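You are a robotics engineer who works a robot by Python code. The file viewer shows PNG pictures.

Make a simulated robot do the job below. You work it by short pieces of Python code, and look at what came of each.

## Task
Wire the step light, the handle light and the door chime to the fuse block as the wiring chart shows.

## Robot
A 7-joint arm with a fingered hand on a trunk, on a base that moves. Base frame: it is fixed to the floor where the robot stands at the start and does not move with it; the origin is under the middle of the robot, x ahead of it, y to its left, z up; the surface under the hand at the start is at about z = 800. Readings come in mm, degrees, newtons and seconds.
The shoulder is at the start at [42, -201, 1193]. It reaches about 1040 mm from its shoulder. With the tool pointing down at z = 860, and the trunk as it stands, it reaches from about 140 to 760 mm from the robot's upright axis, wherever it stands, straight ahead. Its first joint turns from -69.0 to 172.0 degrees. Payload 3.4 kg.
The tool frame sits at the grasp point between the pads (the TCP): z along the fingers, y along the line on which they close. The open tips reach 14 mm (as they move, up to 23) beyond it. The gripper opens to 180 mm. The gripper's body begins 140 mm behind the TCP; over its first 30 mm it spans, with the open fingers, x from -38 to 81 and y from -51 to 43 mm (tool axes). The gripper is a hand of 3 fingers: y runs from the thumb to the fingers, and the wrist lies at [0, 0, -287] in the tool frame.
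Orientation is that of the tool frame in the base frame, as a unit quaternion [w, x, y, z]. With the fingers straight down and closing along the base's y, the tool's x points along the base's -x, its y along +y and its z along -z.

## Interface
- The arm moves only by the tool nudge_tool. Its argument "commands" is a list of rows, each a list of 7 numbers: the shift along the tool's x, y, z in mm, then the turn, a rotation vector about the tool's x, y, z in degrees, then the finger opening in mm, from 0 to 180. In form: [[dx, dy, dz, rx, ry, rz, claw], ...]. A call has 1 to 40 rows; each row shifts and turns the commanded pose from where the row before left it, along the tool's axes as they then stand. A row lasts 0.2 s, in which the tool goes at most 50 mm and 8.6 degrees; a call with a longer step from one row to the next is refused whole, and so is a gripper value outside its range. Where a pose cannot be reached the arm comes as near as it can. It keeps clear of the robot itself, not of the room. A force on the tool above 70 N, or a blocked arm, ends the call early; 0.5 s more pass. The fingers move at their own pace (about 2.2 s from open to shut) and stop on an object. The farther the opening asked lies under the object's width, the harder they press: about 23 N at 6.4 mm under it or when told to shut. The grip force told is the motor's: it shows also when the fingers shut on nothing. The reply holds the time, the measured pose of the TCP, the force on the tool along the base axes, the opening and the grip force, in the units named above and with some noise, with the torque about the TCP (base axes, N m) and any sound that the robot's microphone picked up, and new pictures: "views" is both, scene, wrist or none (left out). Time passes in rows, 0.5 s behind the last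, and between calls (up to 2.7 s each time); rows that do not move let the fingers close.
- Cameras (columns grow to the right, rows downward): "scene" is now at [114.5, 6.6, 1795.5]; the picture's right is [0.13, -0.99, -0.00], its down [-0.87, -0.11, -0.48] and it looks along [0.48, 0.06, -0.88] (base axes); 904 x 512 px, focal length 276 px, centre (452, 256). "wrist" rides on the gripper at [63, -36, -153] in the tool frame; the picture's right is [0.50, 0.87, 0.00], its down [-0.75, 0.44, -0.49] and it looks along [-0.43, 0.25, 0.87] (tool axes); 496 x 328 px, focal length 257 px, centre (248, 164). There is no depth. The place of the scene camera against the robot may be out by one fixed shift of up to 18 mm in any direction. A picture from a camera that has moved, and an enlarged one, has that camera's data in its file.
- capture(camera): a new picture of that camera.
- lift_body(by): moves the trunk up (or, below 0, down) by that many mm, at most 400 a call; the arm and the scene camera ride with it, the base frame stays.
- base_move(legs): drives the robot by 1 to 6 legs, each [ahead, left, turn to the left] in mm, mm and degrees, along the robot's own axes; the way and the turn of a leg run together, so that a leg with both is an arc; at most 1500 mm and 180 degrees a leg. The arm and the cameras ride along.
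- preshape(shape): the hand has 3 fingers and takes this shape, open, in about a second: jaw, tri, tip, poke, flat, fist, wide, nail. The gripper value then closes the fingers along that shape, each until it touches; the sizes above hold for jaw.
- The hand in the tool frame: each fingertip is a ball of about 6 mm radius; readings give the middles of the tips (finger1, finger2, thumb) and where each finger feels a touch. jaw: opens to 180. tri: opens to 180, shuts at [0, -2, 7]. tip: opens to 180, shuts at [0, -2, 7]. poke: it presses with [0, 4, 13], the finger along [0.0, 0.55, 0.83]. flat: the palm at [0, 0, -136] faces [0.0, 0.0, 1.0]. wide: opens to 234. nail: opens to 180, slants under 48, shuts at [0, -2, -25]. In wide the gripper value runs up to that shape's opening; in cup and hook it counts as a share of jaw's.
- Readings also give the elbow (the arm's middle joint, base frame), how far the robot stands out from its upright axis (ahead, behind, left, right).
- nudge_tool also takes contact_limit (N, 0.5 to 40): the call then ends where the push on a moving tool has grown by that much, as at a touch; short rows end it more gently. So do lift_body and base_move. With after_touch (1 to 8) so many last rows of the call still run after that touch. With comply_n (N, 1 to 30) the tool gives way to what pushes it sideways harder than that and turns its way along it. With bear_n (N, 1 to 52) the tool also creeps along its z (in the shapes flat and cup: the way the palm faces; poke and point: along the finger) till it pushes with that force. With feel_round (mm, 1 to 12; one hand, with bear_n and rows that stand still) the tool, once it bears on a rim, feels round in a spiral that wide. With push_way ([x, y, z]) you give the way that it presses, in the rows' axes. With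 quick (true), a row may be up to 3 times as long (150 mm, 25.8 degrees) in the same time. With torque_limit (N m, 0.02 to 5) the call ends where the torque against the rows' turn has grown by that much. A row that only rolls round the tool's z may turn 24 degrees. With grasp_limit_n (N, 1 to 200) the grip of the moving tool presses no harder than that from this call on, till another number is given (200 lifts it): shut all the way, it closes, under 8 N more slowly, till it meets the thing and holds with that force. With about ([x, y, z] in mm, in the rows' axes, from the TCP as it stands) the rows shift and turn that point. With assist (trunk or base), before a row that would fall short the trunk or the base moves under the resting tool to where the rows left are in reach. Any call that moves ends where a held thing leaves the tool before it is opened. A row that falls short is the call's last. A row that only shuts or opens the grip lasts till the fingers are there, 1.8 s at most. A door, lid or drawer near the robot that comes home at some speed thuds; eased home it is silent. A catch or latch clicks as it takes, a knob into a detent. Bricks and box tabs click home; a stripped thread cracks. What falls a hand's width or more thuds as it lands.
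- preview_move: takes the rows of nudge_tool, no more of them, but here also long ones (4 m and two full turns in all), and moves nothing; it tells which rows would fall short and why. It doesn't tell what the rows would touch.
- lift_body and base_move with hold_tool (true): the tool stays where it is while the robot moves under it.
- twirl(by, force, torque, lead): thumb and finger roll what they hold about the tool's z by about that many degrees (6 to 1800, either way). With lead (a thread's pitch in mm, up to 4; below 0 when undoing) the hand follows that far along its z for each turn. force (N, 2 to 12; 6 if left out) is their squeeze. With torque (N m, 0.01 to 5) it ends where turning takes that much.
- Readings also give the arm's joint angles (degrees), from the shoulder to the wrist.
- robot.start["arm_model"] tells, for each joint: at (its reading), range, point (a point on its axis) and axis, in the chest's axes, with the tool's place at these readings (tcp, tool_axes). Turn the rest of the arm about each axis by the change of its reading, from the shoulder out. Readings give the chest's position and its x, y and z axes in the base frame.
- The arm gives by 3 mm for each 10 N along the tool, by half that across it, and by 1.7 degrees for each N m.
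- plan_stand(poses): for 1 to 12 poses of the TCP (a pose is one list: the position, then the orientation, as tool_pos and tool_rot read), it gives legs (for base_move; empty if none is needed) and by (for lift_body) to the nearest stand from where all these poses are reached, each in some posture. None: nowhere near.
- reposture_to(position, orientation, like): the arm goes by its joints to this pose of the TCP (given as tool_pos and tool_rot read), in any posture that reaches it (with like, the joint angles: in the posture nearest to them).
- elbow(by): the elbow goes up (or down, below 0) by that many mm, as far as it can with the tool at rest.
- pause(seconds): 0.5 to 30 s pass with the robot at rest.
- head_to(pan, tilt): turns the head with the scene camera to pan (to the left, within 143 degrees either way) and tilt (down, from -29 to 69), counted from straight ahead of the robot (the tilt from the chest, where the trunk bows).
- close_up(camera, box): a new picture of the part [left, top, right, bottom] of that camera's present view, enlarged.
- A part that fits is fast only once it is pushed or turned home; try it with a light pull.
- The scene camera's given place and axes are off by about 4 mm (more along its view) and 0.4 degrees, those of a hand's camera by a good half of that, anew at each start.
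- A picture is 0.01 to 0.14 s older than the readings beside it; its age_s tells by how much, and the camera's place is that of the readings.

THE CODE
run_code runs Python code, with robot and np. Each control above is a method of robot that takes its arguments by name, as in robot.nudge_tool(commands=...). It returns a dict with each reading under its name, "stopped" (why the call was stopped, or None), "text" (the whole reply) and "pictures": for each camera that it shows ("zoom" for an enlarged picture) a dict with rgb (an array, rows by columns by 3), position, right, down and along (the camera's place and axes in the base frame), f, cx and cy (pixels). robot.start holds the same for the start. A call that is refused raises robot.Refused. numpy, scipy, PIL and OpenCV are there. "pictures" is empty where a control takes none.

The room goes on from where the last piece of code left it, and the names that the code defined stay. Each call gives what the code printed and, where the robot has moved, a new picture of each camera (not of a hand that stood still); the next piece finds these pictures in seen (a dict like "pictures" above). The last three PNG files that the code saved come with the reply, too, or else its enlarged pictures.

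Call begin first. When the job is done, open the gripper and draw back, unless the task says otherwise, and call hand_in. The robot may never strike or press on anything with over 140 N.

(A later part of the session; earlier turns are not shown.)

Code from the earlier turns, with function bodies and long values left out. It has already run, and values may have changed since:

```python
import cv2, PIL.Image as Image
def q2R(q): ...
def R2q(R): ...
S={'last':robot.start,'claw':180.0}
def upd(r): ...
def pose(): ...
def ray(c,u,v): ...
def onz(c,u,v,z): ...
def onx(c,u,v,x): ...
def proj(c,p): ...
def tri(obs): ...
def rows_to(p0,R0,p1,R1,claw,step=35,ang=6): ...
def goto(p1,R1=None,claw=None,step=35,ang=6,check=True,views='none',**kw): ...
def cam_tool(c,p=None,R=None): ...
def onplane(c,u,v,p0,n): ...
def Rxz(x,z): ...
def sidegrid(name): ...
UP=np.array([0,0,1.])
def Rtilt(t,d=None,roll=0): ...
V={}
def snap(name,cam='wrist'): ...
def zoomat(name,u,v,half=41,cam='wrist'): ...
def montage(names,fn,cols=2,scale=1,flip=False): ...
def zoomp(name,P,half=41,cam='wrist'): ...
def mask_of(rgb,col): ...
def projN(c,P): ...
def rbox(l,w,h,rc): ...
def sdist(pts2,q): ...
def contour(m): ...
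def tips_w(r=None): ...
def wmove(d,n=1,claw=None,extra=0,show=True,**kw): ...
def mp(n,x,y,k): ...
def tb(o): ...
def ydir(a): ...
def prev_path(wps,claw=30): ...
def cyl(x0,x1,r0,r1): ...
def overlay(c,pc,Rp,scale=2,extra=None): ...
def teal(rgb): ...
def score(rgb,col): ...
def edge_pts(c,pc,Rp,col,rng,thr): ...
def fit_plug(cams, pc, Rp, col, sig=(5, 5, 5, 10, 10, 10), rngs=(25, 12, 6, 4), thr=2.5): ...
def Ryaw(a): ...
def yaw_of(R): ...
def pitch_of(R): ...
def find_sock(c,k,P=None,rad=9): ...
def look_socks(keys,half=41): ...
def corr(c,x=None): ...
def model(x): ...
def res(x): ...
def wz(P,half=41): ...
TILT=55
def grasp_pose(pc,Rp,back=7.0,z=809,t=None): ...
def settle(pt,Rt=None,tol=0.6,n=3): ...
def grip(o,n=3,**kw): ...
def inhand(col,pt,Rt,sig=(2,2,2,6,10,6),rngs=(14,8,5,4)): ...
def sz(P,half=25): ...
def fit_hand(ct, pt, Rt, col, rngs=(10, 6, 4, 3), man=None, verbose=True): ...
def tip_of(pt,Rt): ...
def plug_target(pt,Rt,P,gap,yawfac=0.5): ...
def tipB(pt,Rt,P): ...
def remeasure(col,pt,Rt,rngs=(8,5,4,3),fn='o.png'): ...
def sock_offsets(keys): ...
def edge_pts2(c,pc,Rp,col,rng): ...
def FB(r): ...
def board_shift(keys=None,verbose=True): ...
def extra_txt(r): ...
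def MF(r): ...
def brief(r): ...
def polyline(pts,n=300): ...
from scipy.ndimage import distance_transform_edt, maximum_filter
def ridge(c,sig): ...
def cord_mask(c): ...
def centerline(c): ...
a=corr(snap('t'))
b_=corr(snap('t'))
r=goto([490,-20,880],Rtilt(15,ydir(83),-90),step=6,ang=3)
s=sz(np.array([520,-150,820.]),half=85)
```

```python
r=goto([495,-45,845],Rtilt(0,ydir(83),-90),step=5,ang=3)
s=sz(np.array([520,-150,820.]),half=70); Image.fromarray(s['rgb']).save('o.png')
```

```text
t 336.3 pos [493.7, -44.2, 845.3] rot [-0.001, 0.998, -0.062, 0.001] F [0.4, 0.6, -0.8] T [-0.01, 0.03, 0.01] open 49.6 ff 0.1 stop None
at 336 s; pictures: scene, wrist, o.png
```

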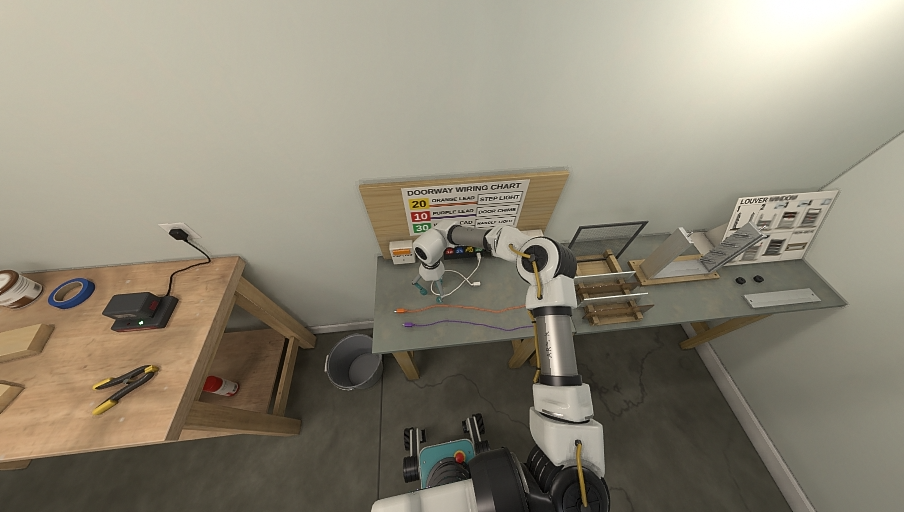

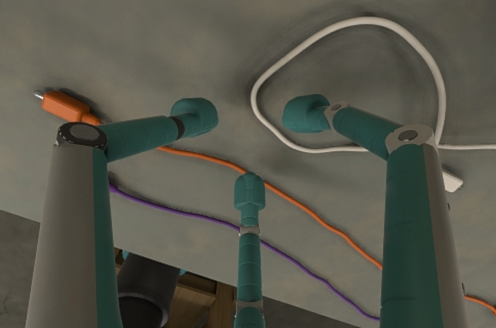

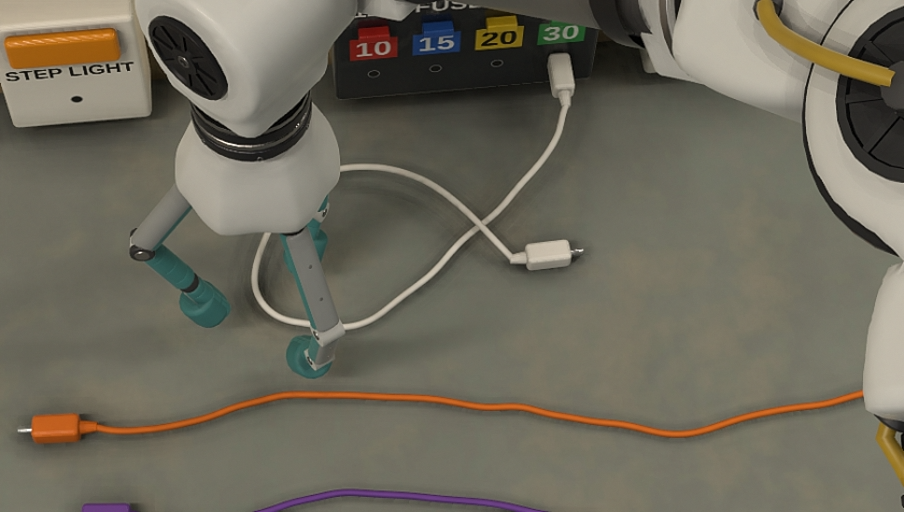

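```python
r=wmove([0,0,80],n=8)
a=corr(snap('t'))
r=goto([490,-120,950],Rtilt(40,ydir(0),-90),claw=46,step=20,ang=5)
r=goto([505,-195,900],Rtilt(55,ydir(-80),-90),step=20,ang=5); print(r['joint angles'],r['elbow'])
P=np.array([525,-235,806.8])
c=wz(P,half=70); Image.fromarray(overlay(c,P,Ryaw(-95))).save('o.png'); Image.fromarray(a['rgb']).save('o2.png')
```

```text
t 338.4 pos [493.5, -42.9, 924.3] rot [-0.001, 0.998, -0.062, 0.001] F [0.8, 0.1, 0.0] T [0.03, 0.01, -0.01] open 49.6 ff 0.1 stop None
t 342.8 pos [491.3, -121.7, 950.2] rot [-0.244, 0.665, -0.664, 0.241] F [0.9, 0.2, -0.1] T [-0.01, 0.0, 0.02] open 45.6 ff 0.0 stop None
t 346.8 pos [505.6, -196.1, 899.6] rot [0.039, -0.078, 0.883, -0.461] F [-0.5, -0.2, -0.1] T [0.0, 0.01, 0.0] open 45.6 ff 0.1 stop None
[102.1, 7.0, -122.9, 67.2, -106.8, 105.4, 136.5] [291.4, -219.9, 1241.4]
at 347 s; pictures: scene, wrist, o.png, o2.png
```

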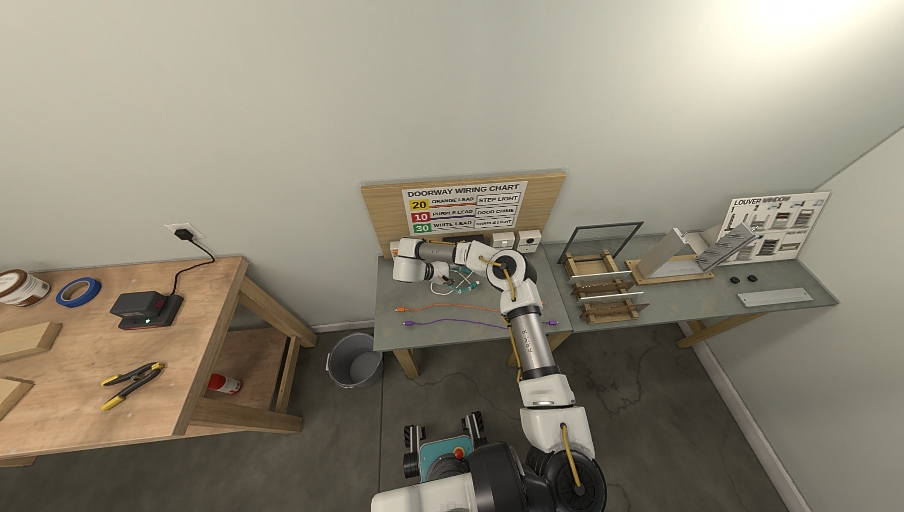

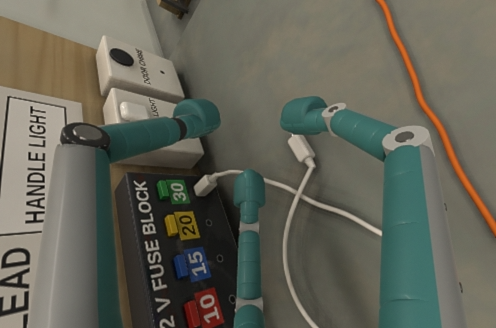

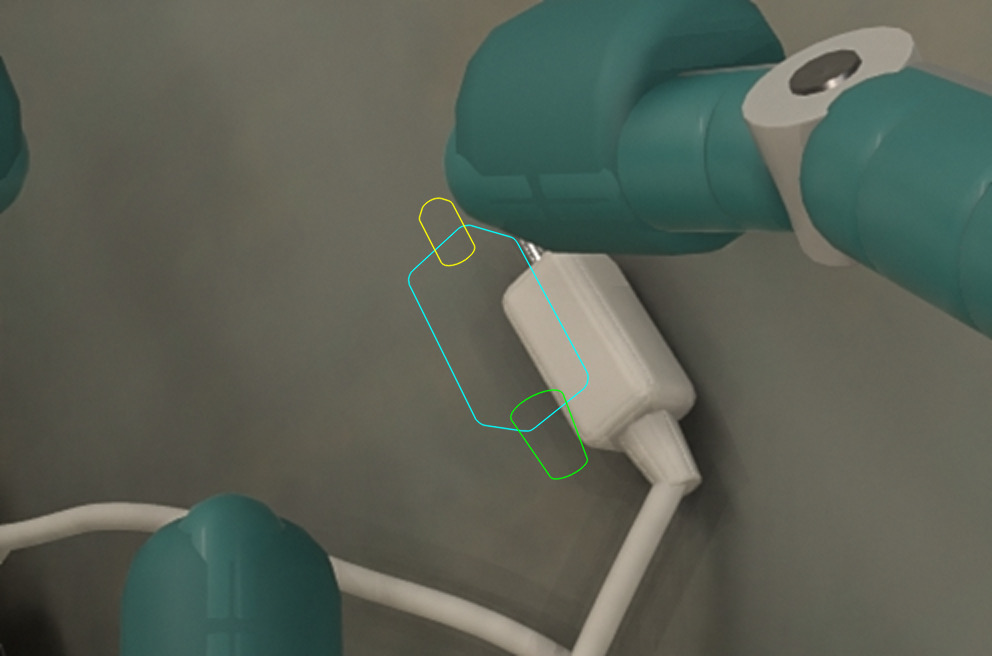

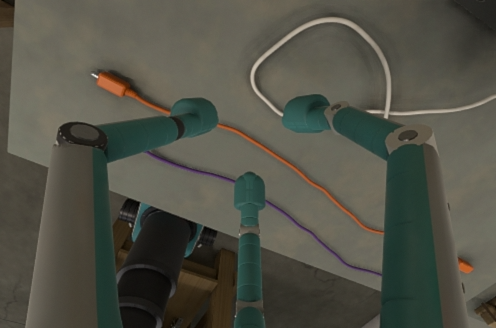

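```python
def J(): print('   J',S['last']['joint angles'],'elbow',S['last']['elbow'])
r=goto([490,-120,960],Rtilt(40,ydir(0),-90),step=25,ang=6); J()
r=goto([493,-43,950],Rtilt(0,ydir(83),-90),step=25,ang=6); J()
r=goto([480,0,950],Rtilt(60,ydir(83),-90),step=25,ang=6); J()
r=goto([500,-120,950],Rtilt(60,ydir(0),-90),step=25,ang=6); J()
```

```text
t 350.1 pos [488.6, -119.3, 960.3] rot [-0.243, 0.666, -0.662, 0.244] F [-0.3, 0.2, 1.2] T [0.04, 0.03, 0.02] open 45.6 ff 0.1 stop None
   J [121.2, 38.7, -120.6, 115.4, -118.7, 61.4, 86.6] elbow [196.0, -417.2, 1335.1]
t 353.9 pos [494.0, -41.6, 950.6] rot [-0.002, 0.998, -0.062, 0.0] F [-1.0, -0.8, -0.5] T [-0.04, 0.0, 0.02] open 45.6 ff 0.1 stop None
   J [109.6, 21.0, -114.3, 70.9, -69.4, 78.1, -38.3] elbow [265.4, -311.4, 1300.2]
t 356.6 pos [479.2, -0.9, 950.9] rot [-0.498, 0.865, -0.052, 0.03] F [-0.1, 1.3, -0.1] T [0.01, 0.03, 0.01] open 45.7 ff 0.1 stop None
   J [75.6, 49.0, -88.7, 86.9, -41.9, 44.2, -76.4] elbow [169.3, -472.8, 1124.7]
t 360.1 pos [499.2, -119.7, 948.9] rot [0.354, -0.611, 0.614, -0.352] F [0.5, 0.4, -0.7] T [-0.04, 0.01, 0.03] open 45.7 ff 0.1 stop None
   J [80.4, 48.4, -83.2, 128.0, -158.1, 81.9, 82.0] elbow [180.7, -466.4, 1139.9]
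at 360 s; pictures: scene, wrist
```

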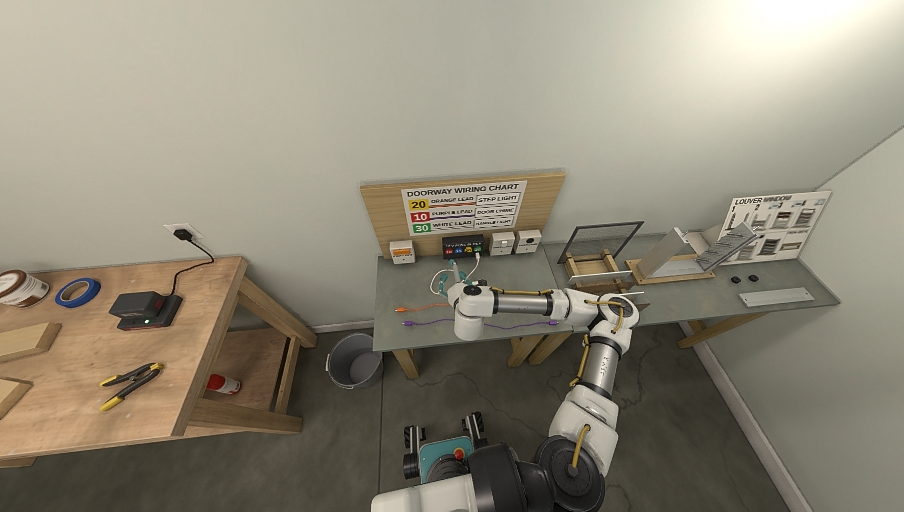

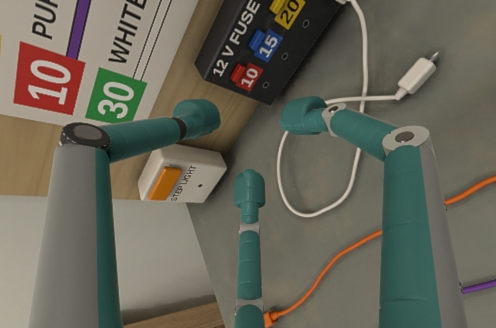

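```python
r=goto([480,0,980],Rtilt(60,ydir(83),-90),step=25,ang=6); J()
r=goto([480,0,1000],Rtilt(85,ydir(83),-90),step=25,ang=5); J()
r=upd(robot.elbow(by=120)); J()
```

```text
t 363.5 pos [479.2, -1.6, 978.2] rot [-0.498, 0.865, -0.052, 0.031] F [-0.7, 0.3, -0.3] T [-0.03, -0.03, 0.05] open 45.7 ff 0.1 stop None
   J [80.0, 50.1, -87.0, 89.2, -44.0, 46.3, -70.5] elbow [173.9, -477.0, 1125.8]
t 365.8 pos [480.2, 0.8, 1001.1] rot [-0.673, 0.736, -0.048, 0.043] F [-1.2, 0.9, -0.6] T [0.03, 0.0, 0.02] open 45.7 ff 0.0 stop None
   J [56.4, 48.7, -68.7, 88.5, -22.9, 45.3, -97.2] elbow [133.3, -471.6, 1032.8]
   J [87.9, 51.9, -114.2, 96.9, 20.1, 40.4, -129.0] elbow [167.8, -489.2, 1150.2]
at 368 s; pictures: scene, wrist
```

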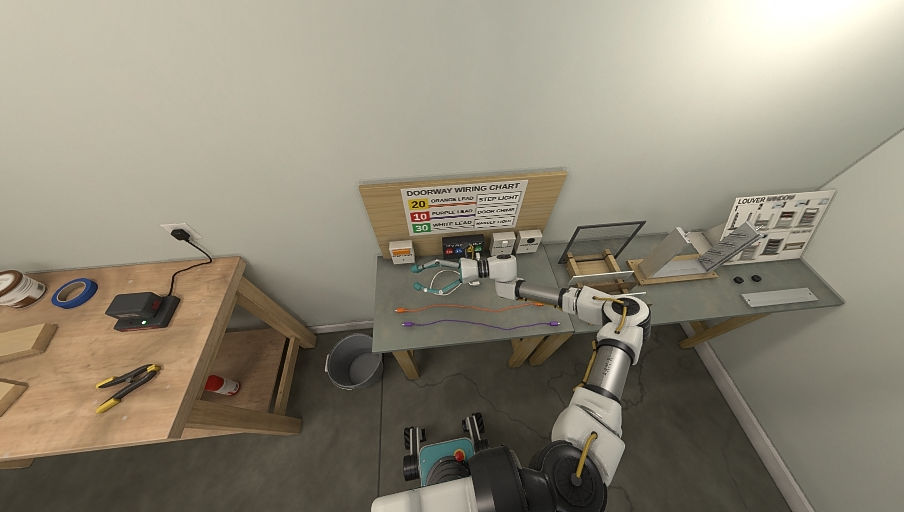

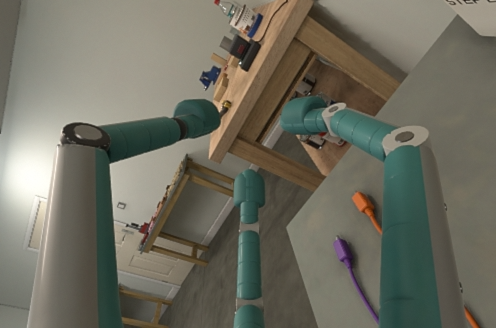

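```python
r=upd(robot.elbow(by=80)); J()
for a_,t_,pos in [(70,68,[490,-20,990]),(55,66,[500,-50,980]),(30,62,[500,-90,970]),(0,55,[500,-120,950])]:
    r=goto(pos,Rtilt(t_,ydir(a_),-90),step=25,ang=4); J()
```

```text
J [107.8, 45.0, -141.2, 101.5, 46.4, 46.6, -147.9] elbow [197.2, -460.4, 1232.7]
t 370.9 pos [490.4, -19.4, 988.4] rot [-0.55, 0.817, -0.144, 0.097] F [0.8, 0.4, -0.1] T [-0.04, 0.01, 0.02] open 45.7 ff 0.0 stop None
   J [111.0, 53.2, -135.3, 112.8, 35.0, 15.9, -134.2] elbow [153.7, -495.1, 1249.0]
t 372.3 pos [498.9, -51.5, 981.8] rot [-0.52, 0.8, -0.25, 0.164] F [0.1, -0.4, 0.1] T [-0.01, -0.01, -0.01] open 45.7 ff 0.1 stop None
   J [90.9, 62.9, -110.1, 121.9, 32.3, -8.3, -134.0] elbow [109.8, -530.8, 1178.6]
t 374.3 pos [501.2, -89.8, 970.3] rot [-0.445, 0.743, -0.43, 0.256] F [0.5, 0.2, -0.1] T [-0.05, 0.01, -0.01] open 45.7 ff 0.1 stop None
   J [71.8, 62.5, -91.7, 131.4, 10.2, -43.1, -108.6] elbow [95.9, -531.7, 1121.1]
t 376.7 pos [498.6, -120.9, 948.9] rot [-0.329, 0.627, -0.626, 0.326] F [-0.9, 0.0, 1.0] T [0.0, 0.0, -0.02] open 45.7 ff 0.0 stop None
   J [70.6, 48.4, -90.5, 133.3, 11.1, -84.8, -90.8] elbow [165.3, -468.2, 1086.7]
at 377 s; pictures: scene, wrist
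```

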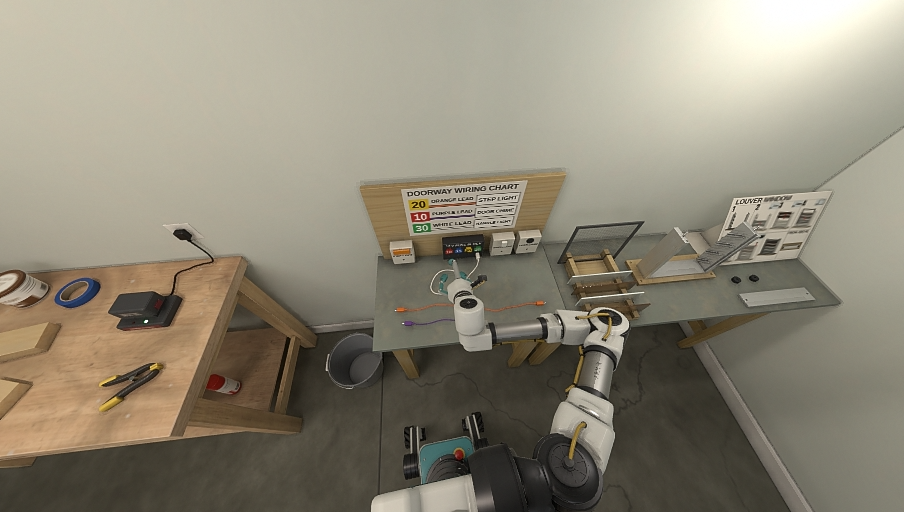

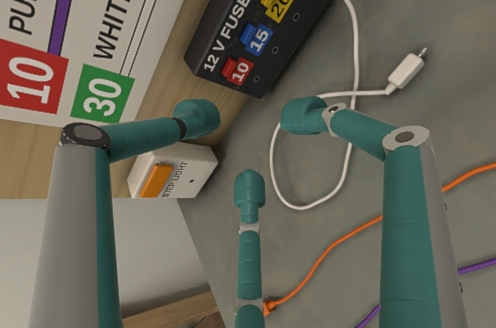

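```python
def guess_from_mask(c,col,z=806.8):
    m=mask_of(c['rgb'],col) if col!='w' else cord_mask(c)
    dt=distance_transform_edt(m); v,u=np.unravel_index(np.argmax(cv2.GaussianBlur(dt,(0,0),5)),dt.shape)
    return onz(c,u,v,z+2)*[1,1,0]+[0,0,z]
def hover_fit(P,a,col,claw=46,back=22,z=846,guess=True):
    R1=Rtilt(TILT,ydir(a),-90); tgt=np.array([P[0],P[1],z])-ydir(a)*back
    r=goto(tgt,R1,claw=claw,step=15,ang=4); upd(robot.pause(seconds=0.5)); J()
    P=np.array([P[0],P[1],806.8])
    if guess: P=guess_from_mask(wz(P,half=55),col)
    c=wz(P); pc,Rp,E=fit_plug([c],P,Ryaw(a),col,sig=(5,5,.01,.01,.01,10))
    print(pc,yaw_of(Rp)); Image.fromarray(overlay(c,pc,Rp,extra=E[0])).save('o.png'); return pc,Rp
P=onz(c,598/2,350/2,806.8); print(P)
r=goto([505,-195,900],Rtilt(55,ydir(-88),-90),step=20,ang=5); J()
pc,Rp=hover_fit(P,-90,'w',z=852)
```

```text
[ 513.89 -220.98  806.8 ]
t 381.5 pos [505.6, -194.6, 900.6] rot [0.008, -0.013, 0.887, -0.461] F [0.7, 0.7, -0.1] T [-0.01, -0.02, -0.01] open 45.7 ff 0.0 stop None
   J [99.9, 8.0, -121.7, 82.2, 81.7, -112.2, -20.7] elbow [297.0, -227.4, 1217.5]
t 382.9 pos [513.4, -200.8, 853.1] rot [-0.002, -0.002, 0.886, -0.464] F [0.4, -0.9, 1.0] T [0.01, -0.02, 0.05] open 45.7 ff 0.0 stop None
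   J [95.9, 4.4, -126.9, 74.4, 82.3, -107.0, -21.5] elbow [293.4, -208.5, 1195.0]
fit dx [-0.85  1.44 -0.    0.    0.   -1.78] n [107] med px 0.64
[ 514.36 -219.87  806.8 ] -91.7770946861109
at 383 s; pictures: scene, wrist, o.png
```

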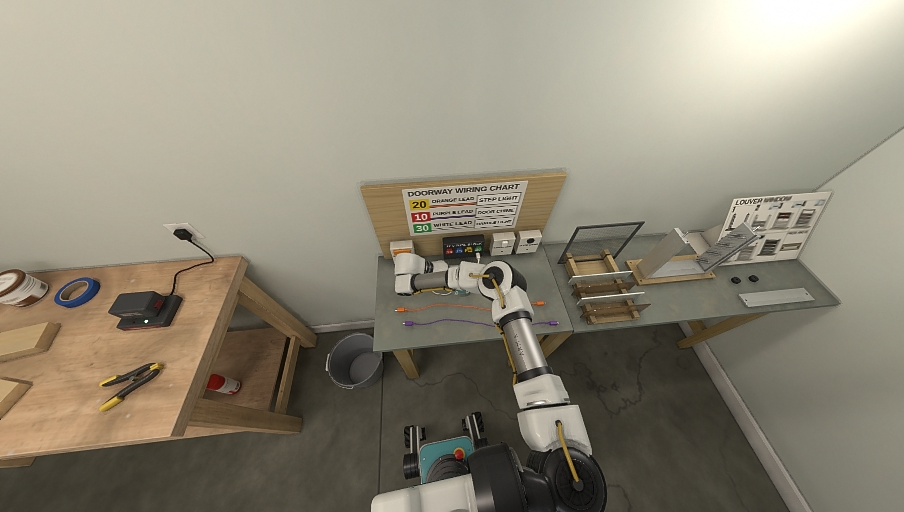

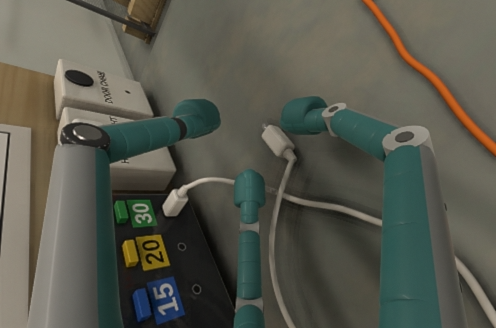

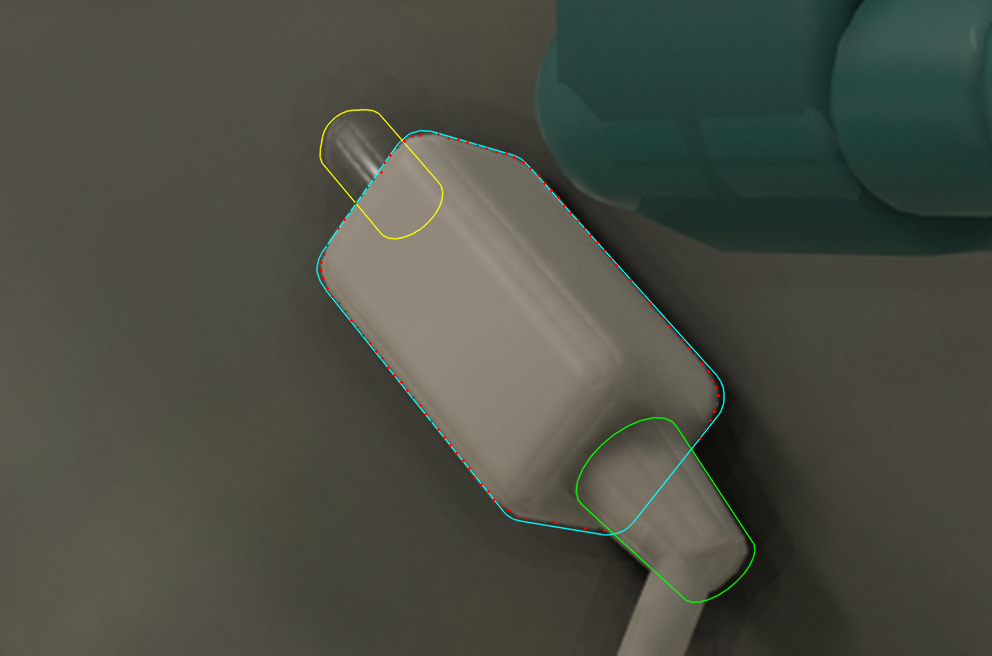

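```python
def descend(pc,Rp,col,back=7.0):
    pg,Rg=grasp_pose(pc,Rp,back=back)
    r=goto(pg+[0,0,12],Rg,claw=28,step=10); settle(pg+[0,0,12],Rg,n=2)
    r=wmove([0,0,-16],n=16,contact_limit=2); print(r.get('touch'))
    c=wz(pc); pc2,Rp2,E=fit_plug([c],pc,Rp,col,sig=(5,5,.01,.01,.01,10),rngs=(16,10,6,4))
    print(pc2,yaw_of(Rp2)); Image.fromarray(overlay(c,pc2,Rp2,extra=E[0])).save('o.png')
    print('tips in plug frame',(tips_w()-pc2)@Ryaw(yaw_of(Rp2))); return pc2,Rp2
pc,Rp=descend(pc,Rp,'w')
```

```text
t 384.4 pos [515.8, -210.4, 831.1] rot [-0.007, 0.013, 0.886, -0.463] F [-0.8, -0.4, -0.5] T [0.01, 0.01, -0.03] open 27.3 ff 0.2 stop None
t 385.6 pos [513.2, -211.8, 831.0] rot [-0.005, 0.014, 0.886, -0.463] F [-0.1, -0.1, -0.1] T [-0.03, 0.0, 0.0] open 27.4 ff 0.1 stop None
t 388.9 pos [514.2, -211.6, 820.1] rot [-0.004, 0.016, 0.886, -0.464] F [1.1, -0.4, 1.3] T [0.05, -0.06, -0.03] open 28.4 ff 0.1 stop stopped in row 14: the force on the tool changed by as much as was asked; the commanded pose now lies on the row's line, as far along as the tool got
None
fit dx [-0.25 -1.77 -0.    0.    0.   -0.57] n [19] med px 0.79
[ 514.11 -221.64  806.8 ] -92.34395721040458
tips in plug frame [[ -9.43 -18.73   1.17]
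 [-10.67  18.26   1.36]
 [  7.38  -0.07  25.8 ]]
at 389 s; pictures: scene, wrist, o.png
```

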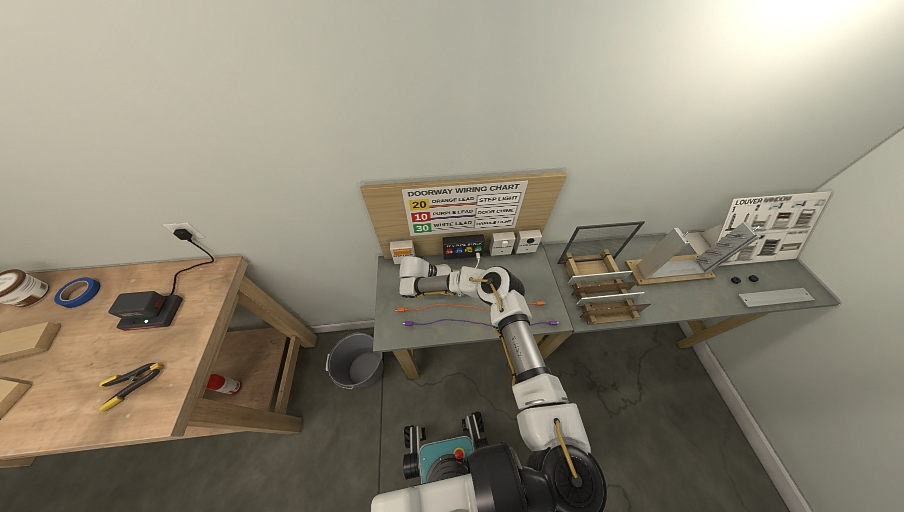

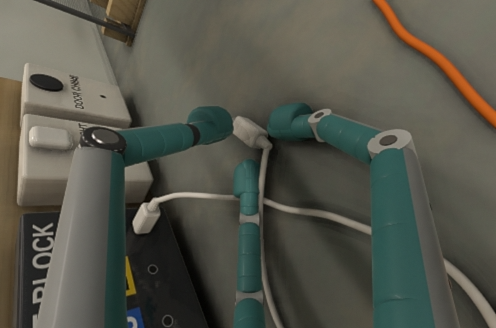

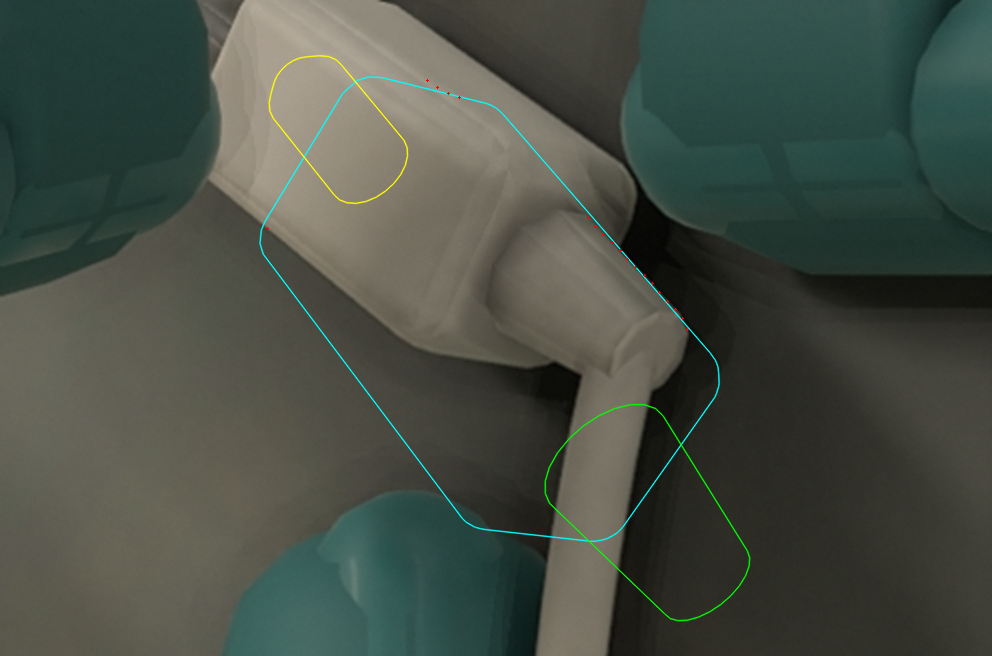

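```python
c=corr(V['tmp']); P=onz(c,390/2,170/2,808); c=wz(P,half=45)
pc,Rp,E=fit_plug([c],[P[0],P[1],806.8],Ryaw(-76),'w',sig=(5,5,.01,.01,.01,10),rngs=(25,16,10,6,4))
print(pc,yaw_of(Rp)); Image.fromarray(overlay(c,pc,Rp,extra=E[0])).save('o.png')
print('tips in plug frame',(tips_w()-pc)@Ryaw(yaw_of(Rp)))
```

```text
fit dx [-0.23 -0.07 -0.    0.    0.   -4.69] n [89] med px 0.74
[ 511.81 -232.64  806.8 ] -80.69291298786649
tips in plug frame [[-23.49 -12.39   1.17]
 [-17.24  24.09   1.36]
 [ -3.26   2.49  25.8 ]]
at 389 s; pictures: o.png
```

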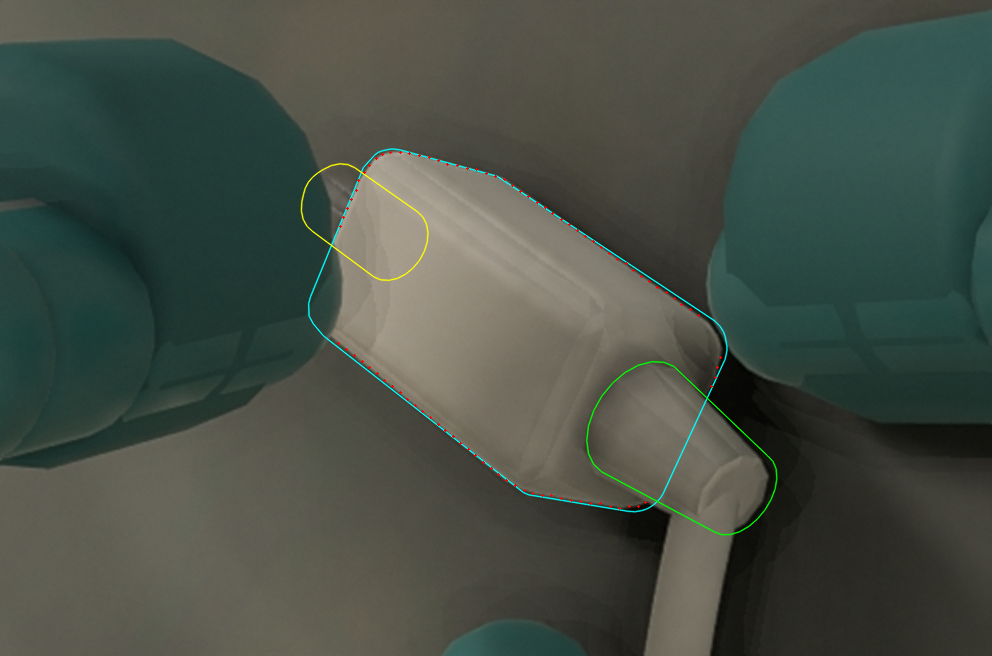

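```python
r=wmove([0,0,14],n=3)
pg,Rg=grasp_pose(pc,Ryaw(-84),back=15)
r=goto(pg+[0,0,14],Rg,claw=30,step=6); settle(pg+[0,0,14],Rg,n=1)
r=wmove([0,0,-17],n=17,contact_limit=2); print(r.get('touch'))
c=wz(pc,half=45); pc2,Rp2,E=fit_plug([c],pc,Rp,'w',sig=(5,5,.01,.01,.01,10),rngs=(25,16,10,6,4))
print(pc2,yaw_of(Rp2)); Image.fromarray(overlay(c,pc2,Rp2,extra=E[0])).save('o.png')
print('tips in plug frame',(tips_w()-pc2)@Ryaw(yaw_of(Rp2)))
```

```text
t 390.1 pos [513.7, -210.9, 833.2] rot [-0.003, 0.015, 0.886, -0.463] F [0.7, 0.1, -0.3] T [-0.01, -0.02, -0.02] open 28.5 ff 0.1 stop None
t 391.4 pos [512.4, -231.2, 833.3] rot [0.02, -0.046, 0.887, -0.459] F [-0.2, -1.1, 0.2] T [-0.02, 0.02, 0.01] open 30.7 ff 0.0 stop None
t 392.2 pos [511.1, -233.4, 832.9] rot [0.022, -0.045, 0.885, -0.463] F [0.9, 0.3, 0.2] T [-0.02, 0.01, -0.03] open 30.7 ff 0.1 stop None
t 396.0 pos [512.2, -233.7, 819.4] rot [0.023, -0.044, 0.885, -0.463] F [0.0, -0.9, 0.8] T [-0.02, 0.0, -0.03] open 30.0 ff 0.1 stop stopped in row 17: the force on the tool changed by as much as was asked; the commanded pose now lies on the row's line, as far along as the tool got
[[20.5, 15.6, 10.7], [-25.5, 18.7, 7.0], None]
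fit dx [-2.57 -2.49  0.    0.   -0.    5.7 ] n [47] med px 1.25
[ 509.25 -235.13  806.8 ] -74.99433666989894
tips in plug frame [[ -2.55 -15.81  -0.62]
 [  2.78  20.7    0.55]
 [ 17.05   0.63  26.39]]
at 396 s; pictures: scene, wrist, o.png
```

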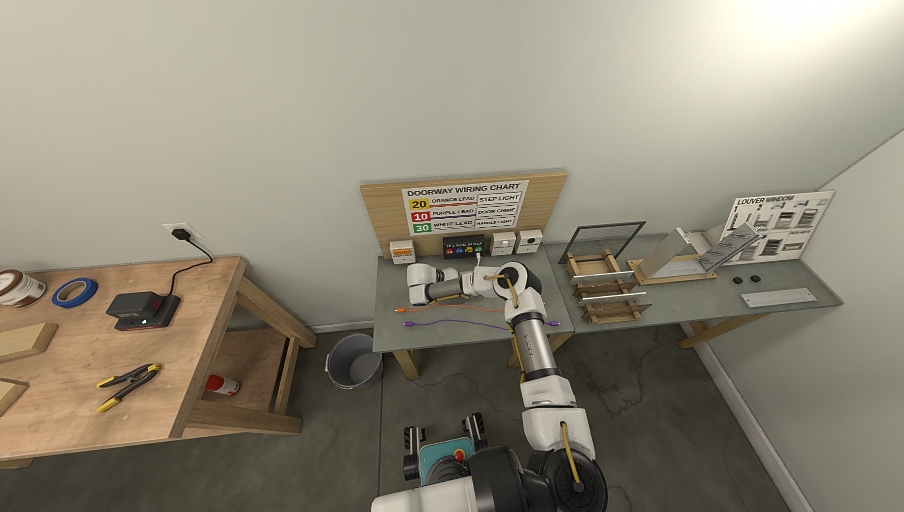

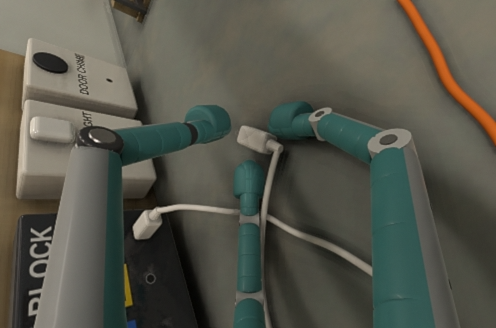

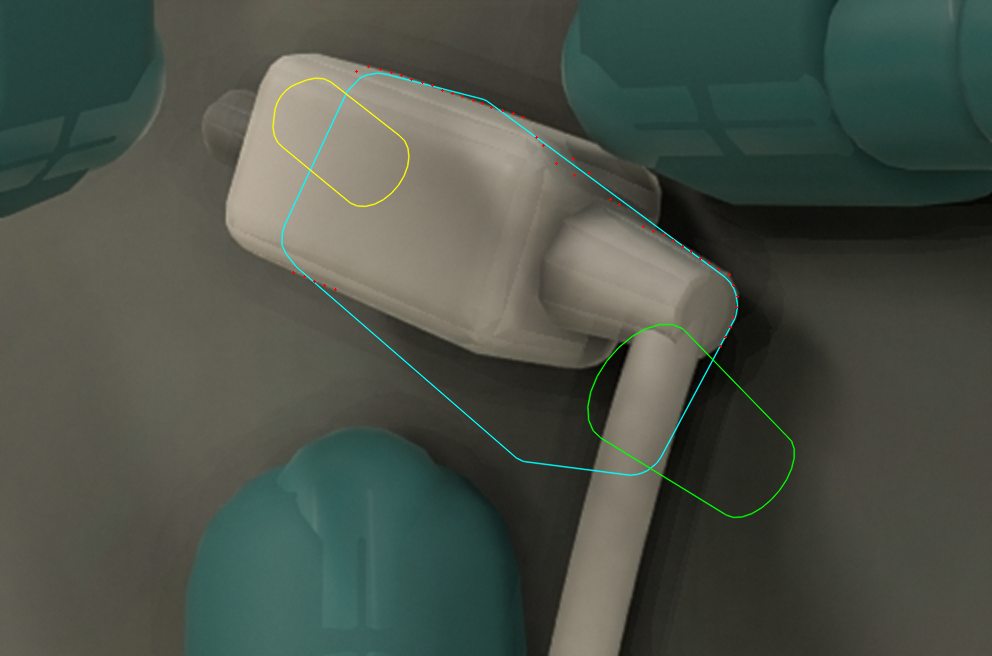

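```python
P=onz(c,430/2,210/2,807.5)
pc,Rp,E=fit_plug([c],[P[0],P[1],806.8],Ryaw(-60),'w',sig=(5,5,1,3,3,15),rngs=(25,16,10,6,4))
print(pc,yaw_of(Rp),pitch_of(Rp)); Image.fromarray(overlay(c,pc,Rp,extra=E[0])).save('o.png')
print('tips in plug frame',(tips_w()-pc)@Ryaw(yaw_of(Rp)))
```

```text
fit dx [ 1.17 -2.27 -2.23 -0.36  0.82 -2.38] n [97] med px 0.38
[ 511.82 -244.3   804.57] -62.38166939942895 -0.8169933009741338
tips in plug frame [[-15.26 -12.9    1.6 ]
 [ -2.08  21.57   2.78]
 [  7.45  -1.13  28.61]]
at 396 s; pictures: o.png
```

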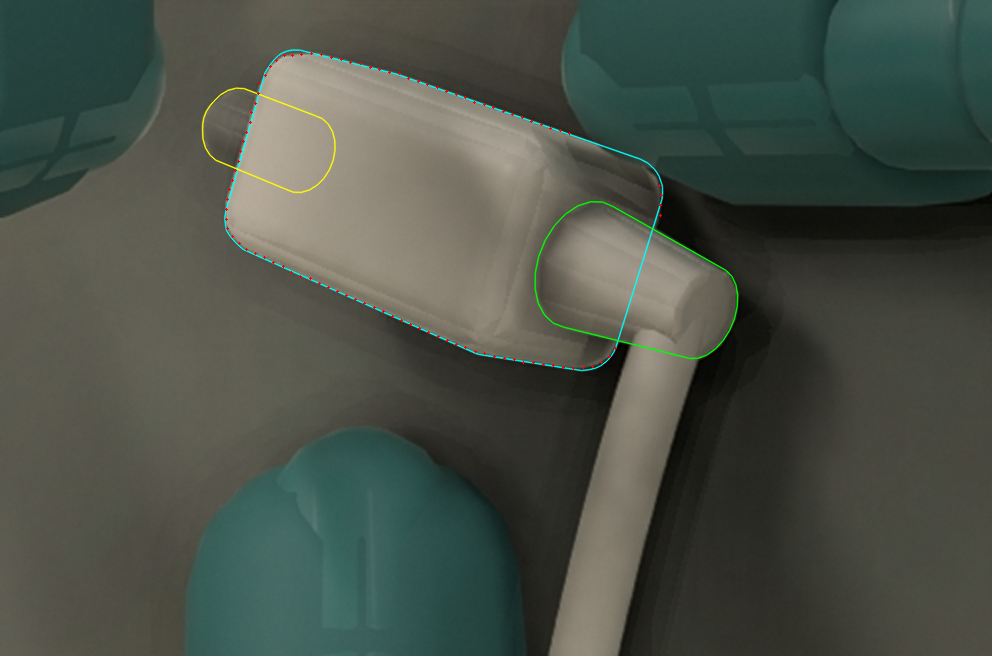

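```python
r=wmove(ydir(-84)*5+ydir(6)*(-2)+UP*0.3,n=4)
grip(20); c1=wz(pc,half=45)
grip(15); c2=wz(pc,half=45)
grip(7); c3=wz(pc,half=45)
montage([c1['rgb'],c2['rgb'],c3['rgb']],'o.png',scale=1.5)
```

```text
t 397.4 pos [510.3, -238.2, 820.2] rot [0.024, -0.046, 0.885, -0.463] F [0.4, 0.4, 1.2] T [0.03, -0.04, 0.05] open 29.9 ff 0.0 stop None
t 398.8 pos [510.7, -240.6, 819.6] rot [0.022, -0.045, 0.885, -0.463] F [-0.9, 0.2, 0.1] T [0.01, -0.04, -0.01] open 21.0 ff 0.0 stop None
   tips [[14.0, 8.8, 7.3], [-14.6, 8.5, 6.9], [-0.3, -16.4, 6.7]] touch None
t 399.8 pos [510.7, -240.4, 819.6] rot [0.022, -0.045, 0.885, -0.463] F [-1.2, -0.1, 0.0] T [0.02, -0.01, 0.03] open 14.1 ff 0.0 stop None
   tips [[13.4, 7.2, 6.0], [-12.5, 6.8, 8.5], [0.1, -14.0, 7.9]] touch [[6.5, 8.0, 7.3], [-7.3, 7.2, 8.1], None]
t 401.6 pos [510.7, -240.5, 819.5] rot [0.022, -0.045, 0.885, -0.463] F [0.5, 0.4, -0.2] T [0.03, -0.02, -0.02] open 10.7 ff 12.9 stop None
   tips [[11.5, 3.5, 6.0], [-10.6, 2.9, 7.0], [0.0, -3.8, 4.0]] touch [[7.7, 2.8, 5.8], [-6.4, 2.9, 6.9], [0.1, 0.1, 5.7]]
at 402 s; pictures: scene, wrist, o.png
```

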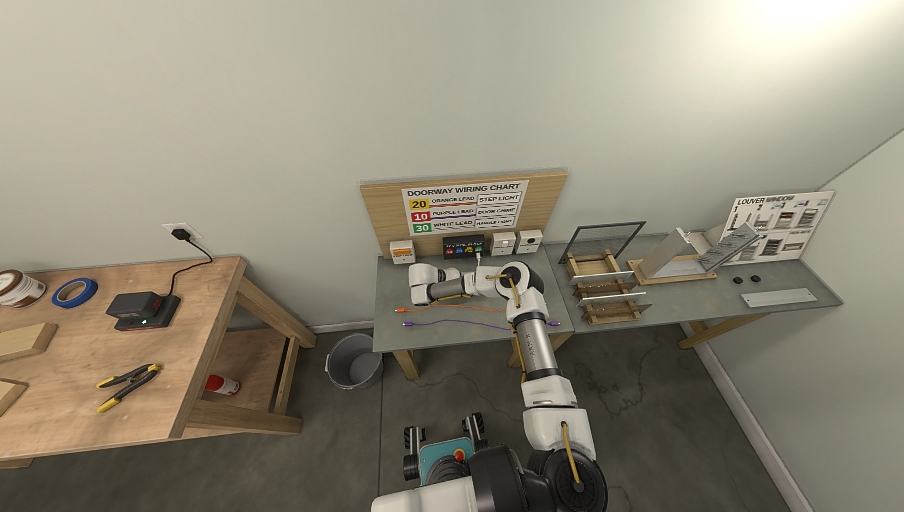

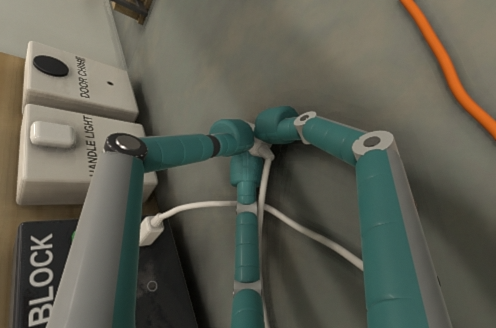

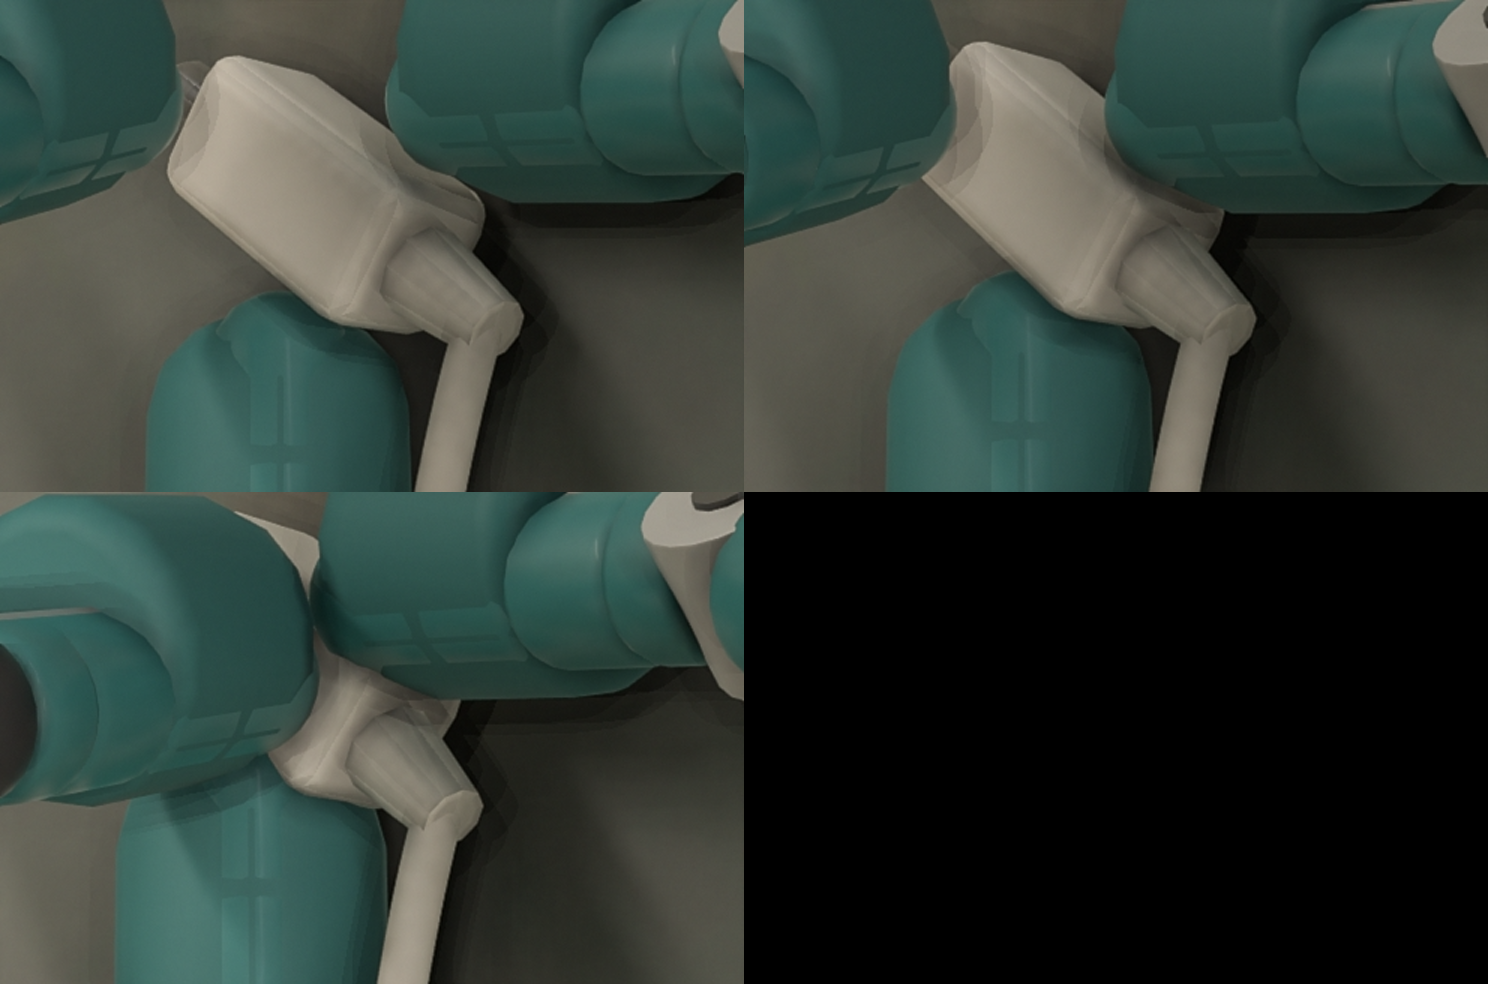

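```python
grip(3)
r=wmove([0,0,60],n=10)
r=goto([490,-330,960],Rtilt(55,ydir(-75),-90),step=8,ang=3); J()
s=sz(np.array([520,-250,820.]),half=85); Image.fromarray(s['rgb']).save('o.png')
```

```text
t 402.4 pos [510.7, -240.5, 819.5] rot [0.022, -0.045, 0.885, -0.463] F [0.3, 0.3, -0.6] T [0.02, -0.01, 0.03] open 9.6 ff 23.1 stop None
   tips [[10.6, 3.4, 7.3], [-9.9, 3.5, 5.6], [0.1, -1.7, 3.4]] touch [[7.8, 2.9, 6.8], [-7.1, 3.1, 6.9], [0.0, 0.9, 6.4]]
t 404.8 pos [510.1, -240.1, 878.1] rot [0.022, -0.045, 0.885, -0.463] F [0.5, 0.5, -0.3] T [-0.02, 0.01, 0.0] open 9.6 ff 23.0 stop None
t 408.5 pos [489.1, -328.7, 961.6] rot [0.063, -0.117, 0.88, -0.456] F [-0.1, 0.0, 0.1] T [0.01, 0.01, -0.01] open 9.5 ff 23.2 stop None
   J [112.8, 30.4, -129.5, 110.6, 68.9, -105.5, -28.0] elbow [240.4, -374.3, 1292.9]
at 409 s; pictures: scene, wrist, o.png
```

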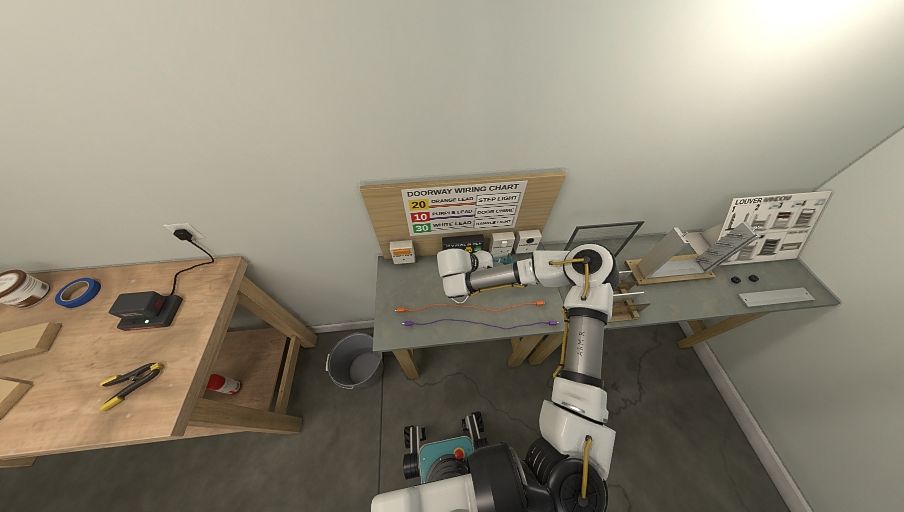

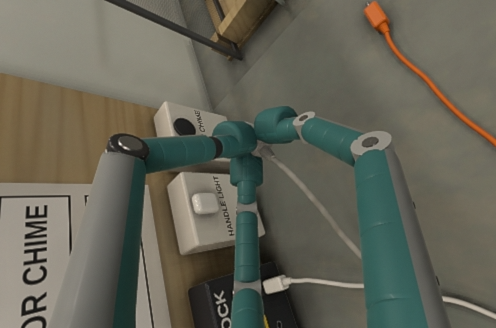

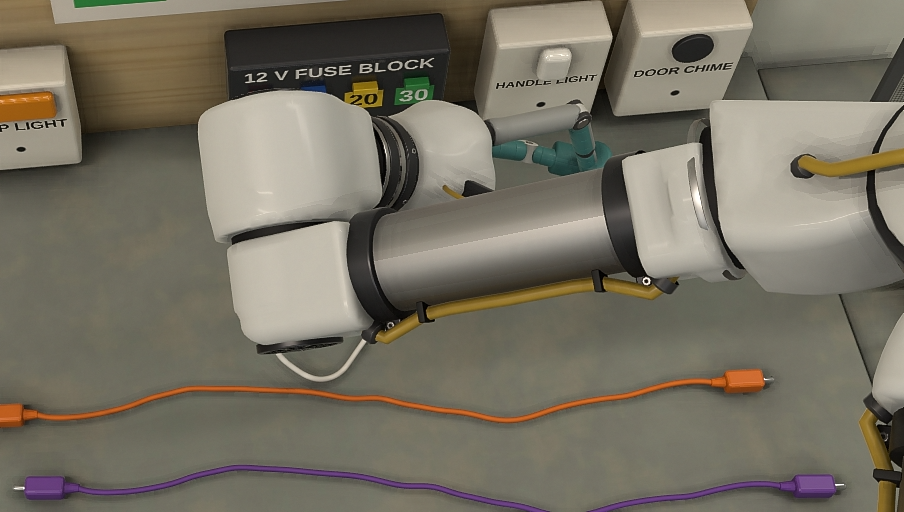

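```python
r=goto([520,-470,900],Rtilt(55,ydir(-55),-90),step=8,ang=3); J()
s=sz(np.array([520,-300,820.]),half=85); Image.fromarray(s['rgb']).save('o.png')
```

```text
t 413.0 pos [519.4, -470.5, 901.5] rot [0.138, -0.266, 0.846, -0.441] F [-0.3, 1.1, -0.1] T [0.0, 0.02, 0.01] open 9.5 ff 23.3 stop None
   J [100.4, 57.9, -124.8, 113.7, 30.9, -90.5, -54.6] elbow [137.2, -514.3, 1200.0]
at 413 s; pictures: scene, wrist, o.png
```

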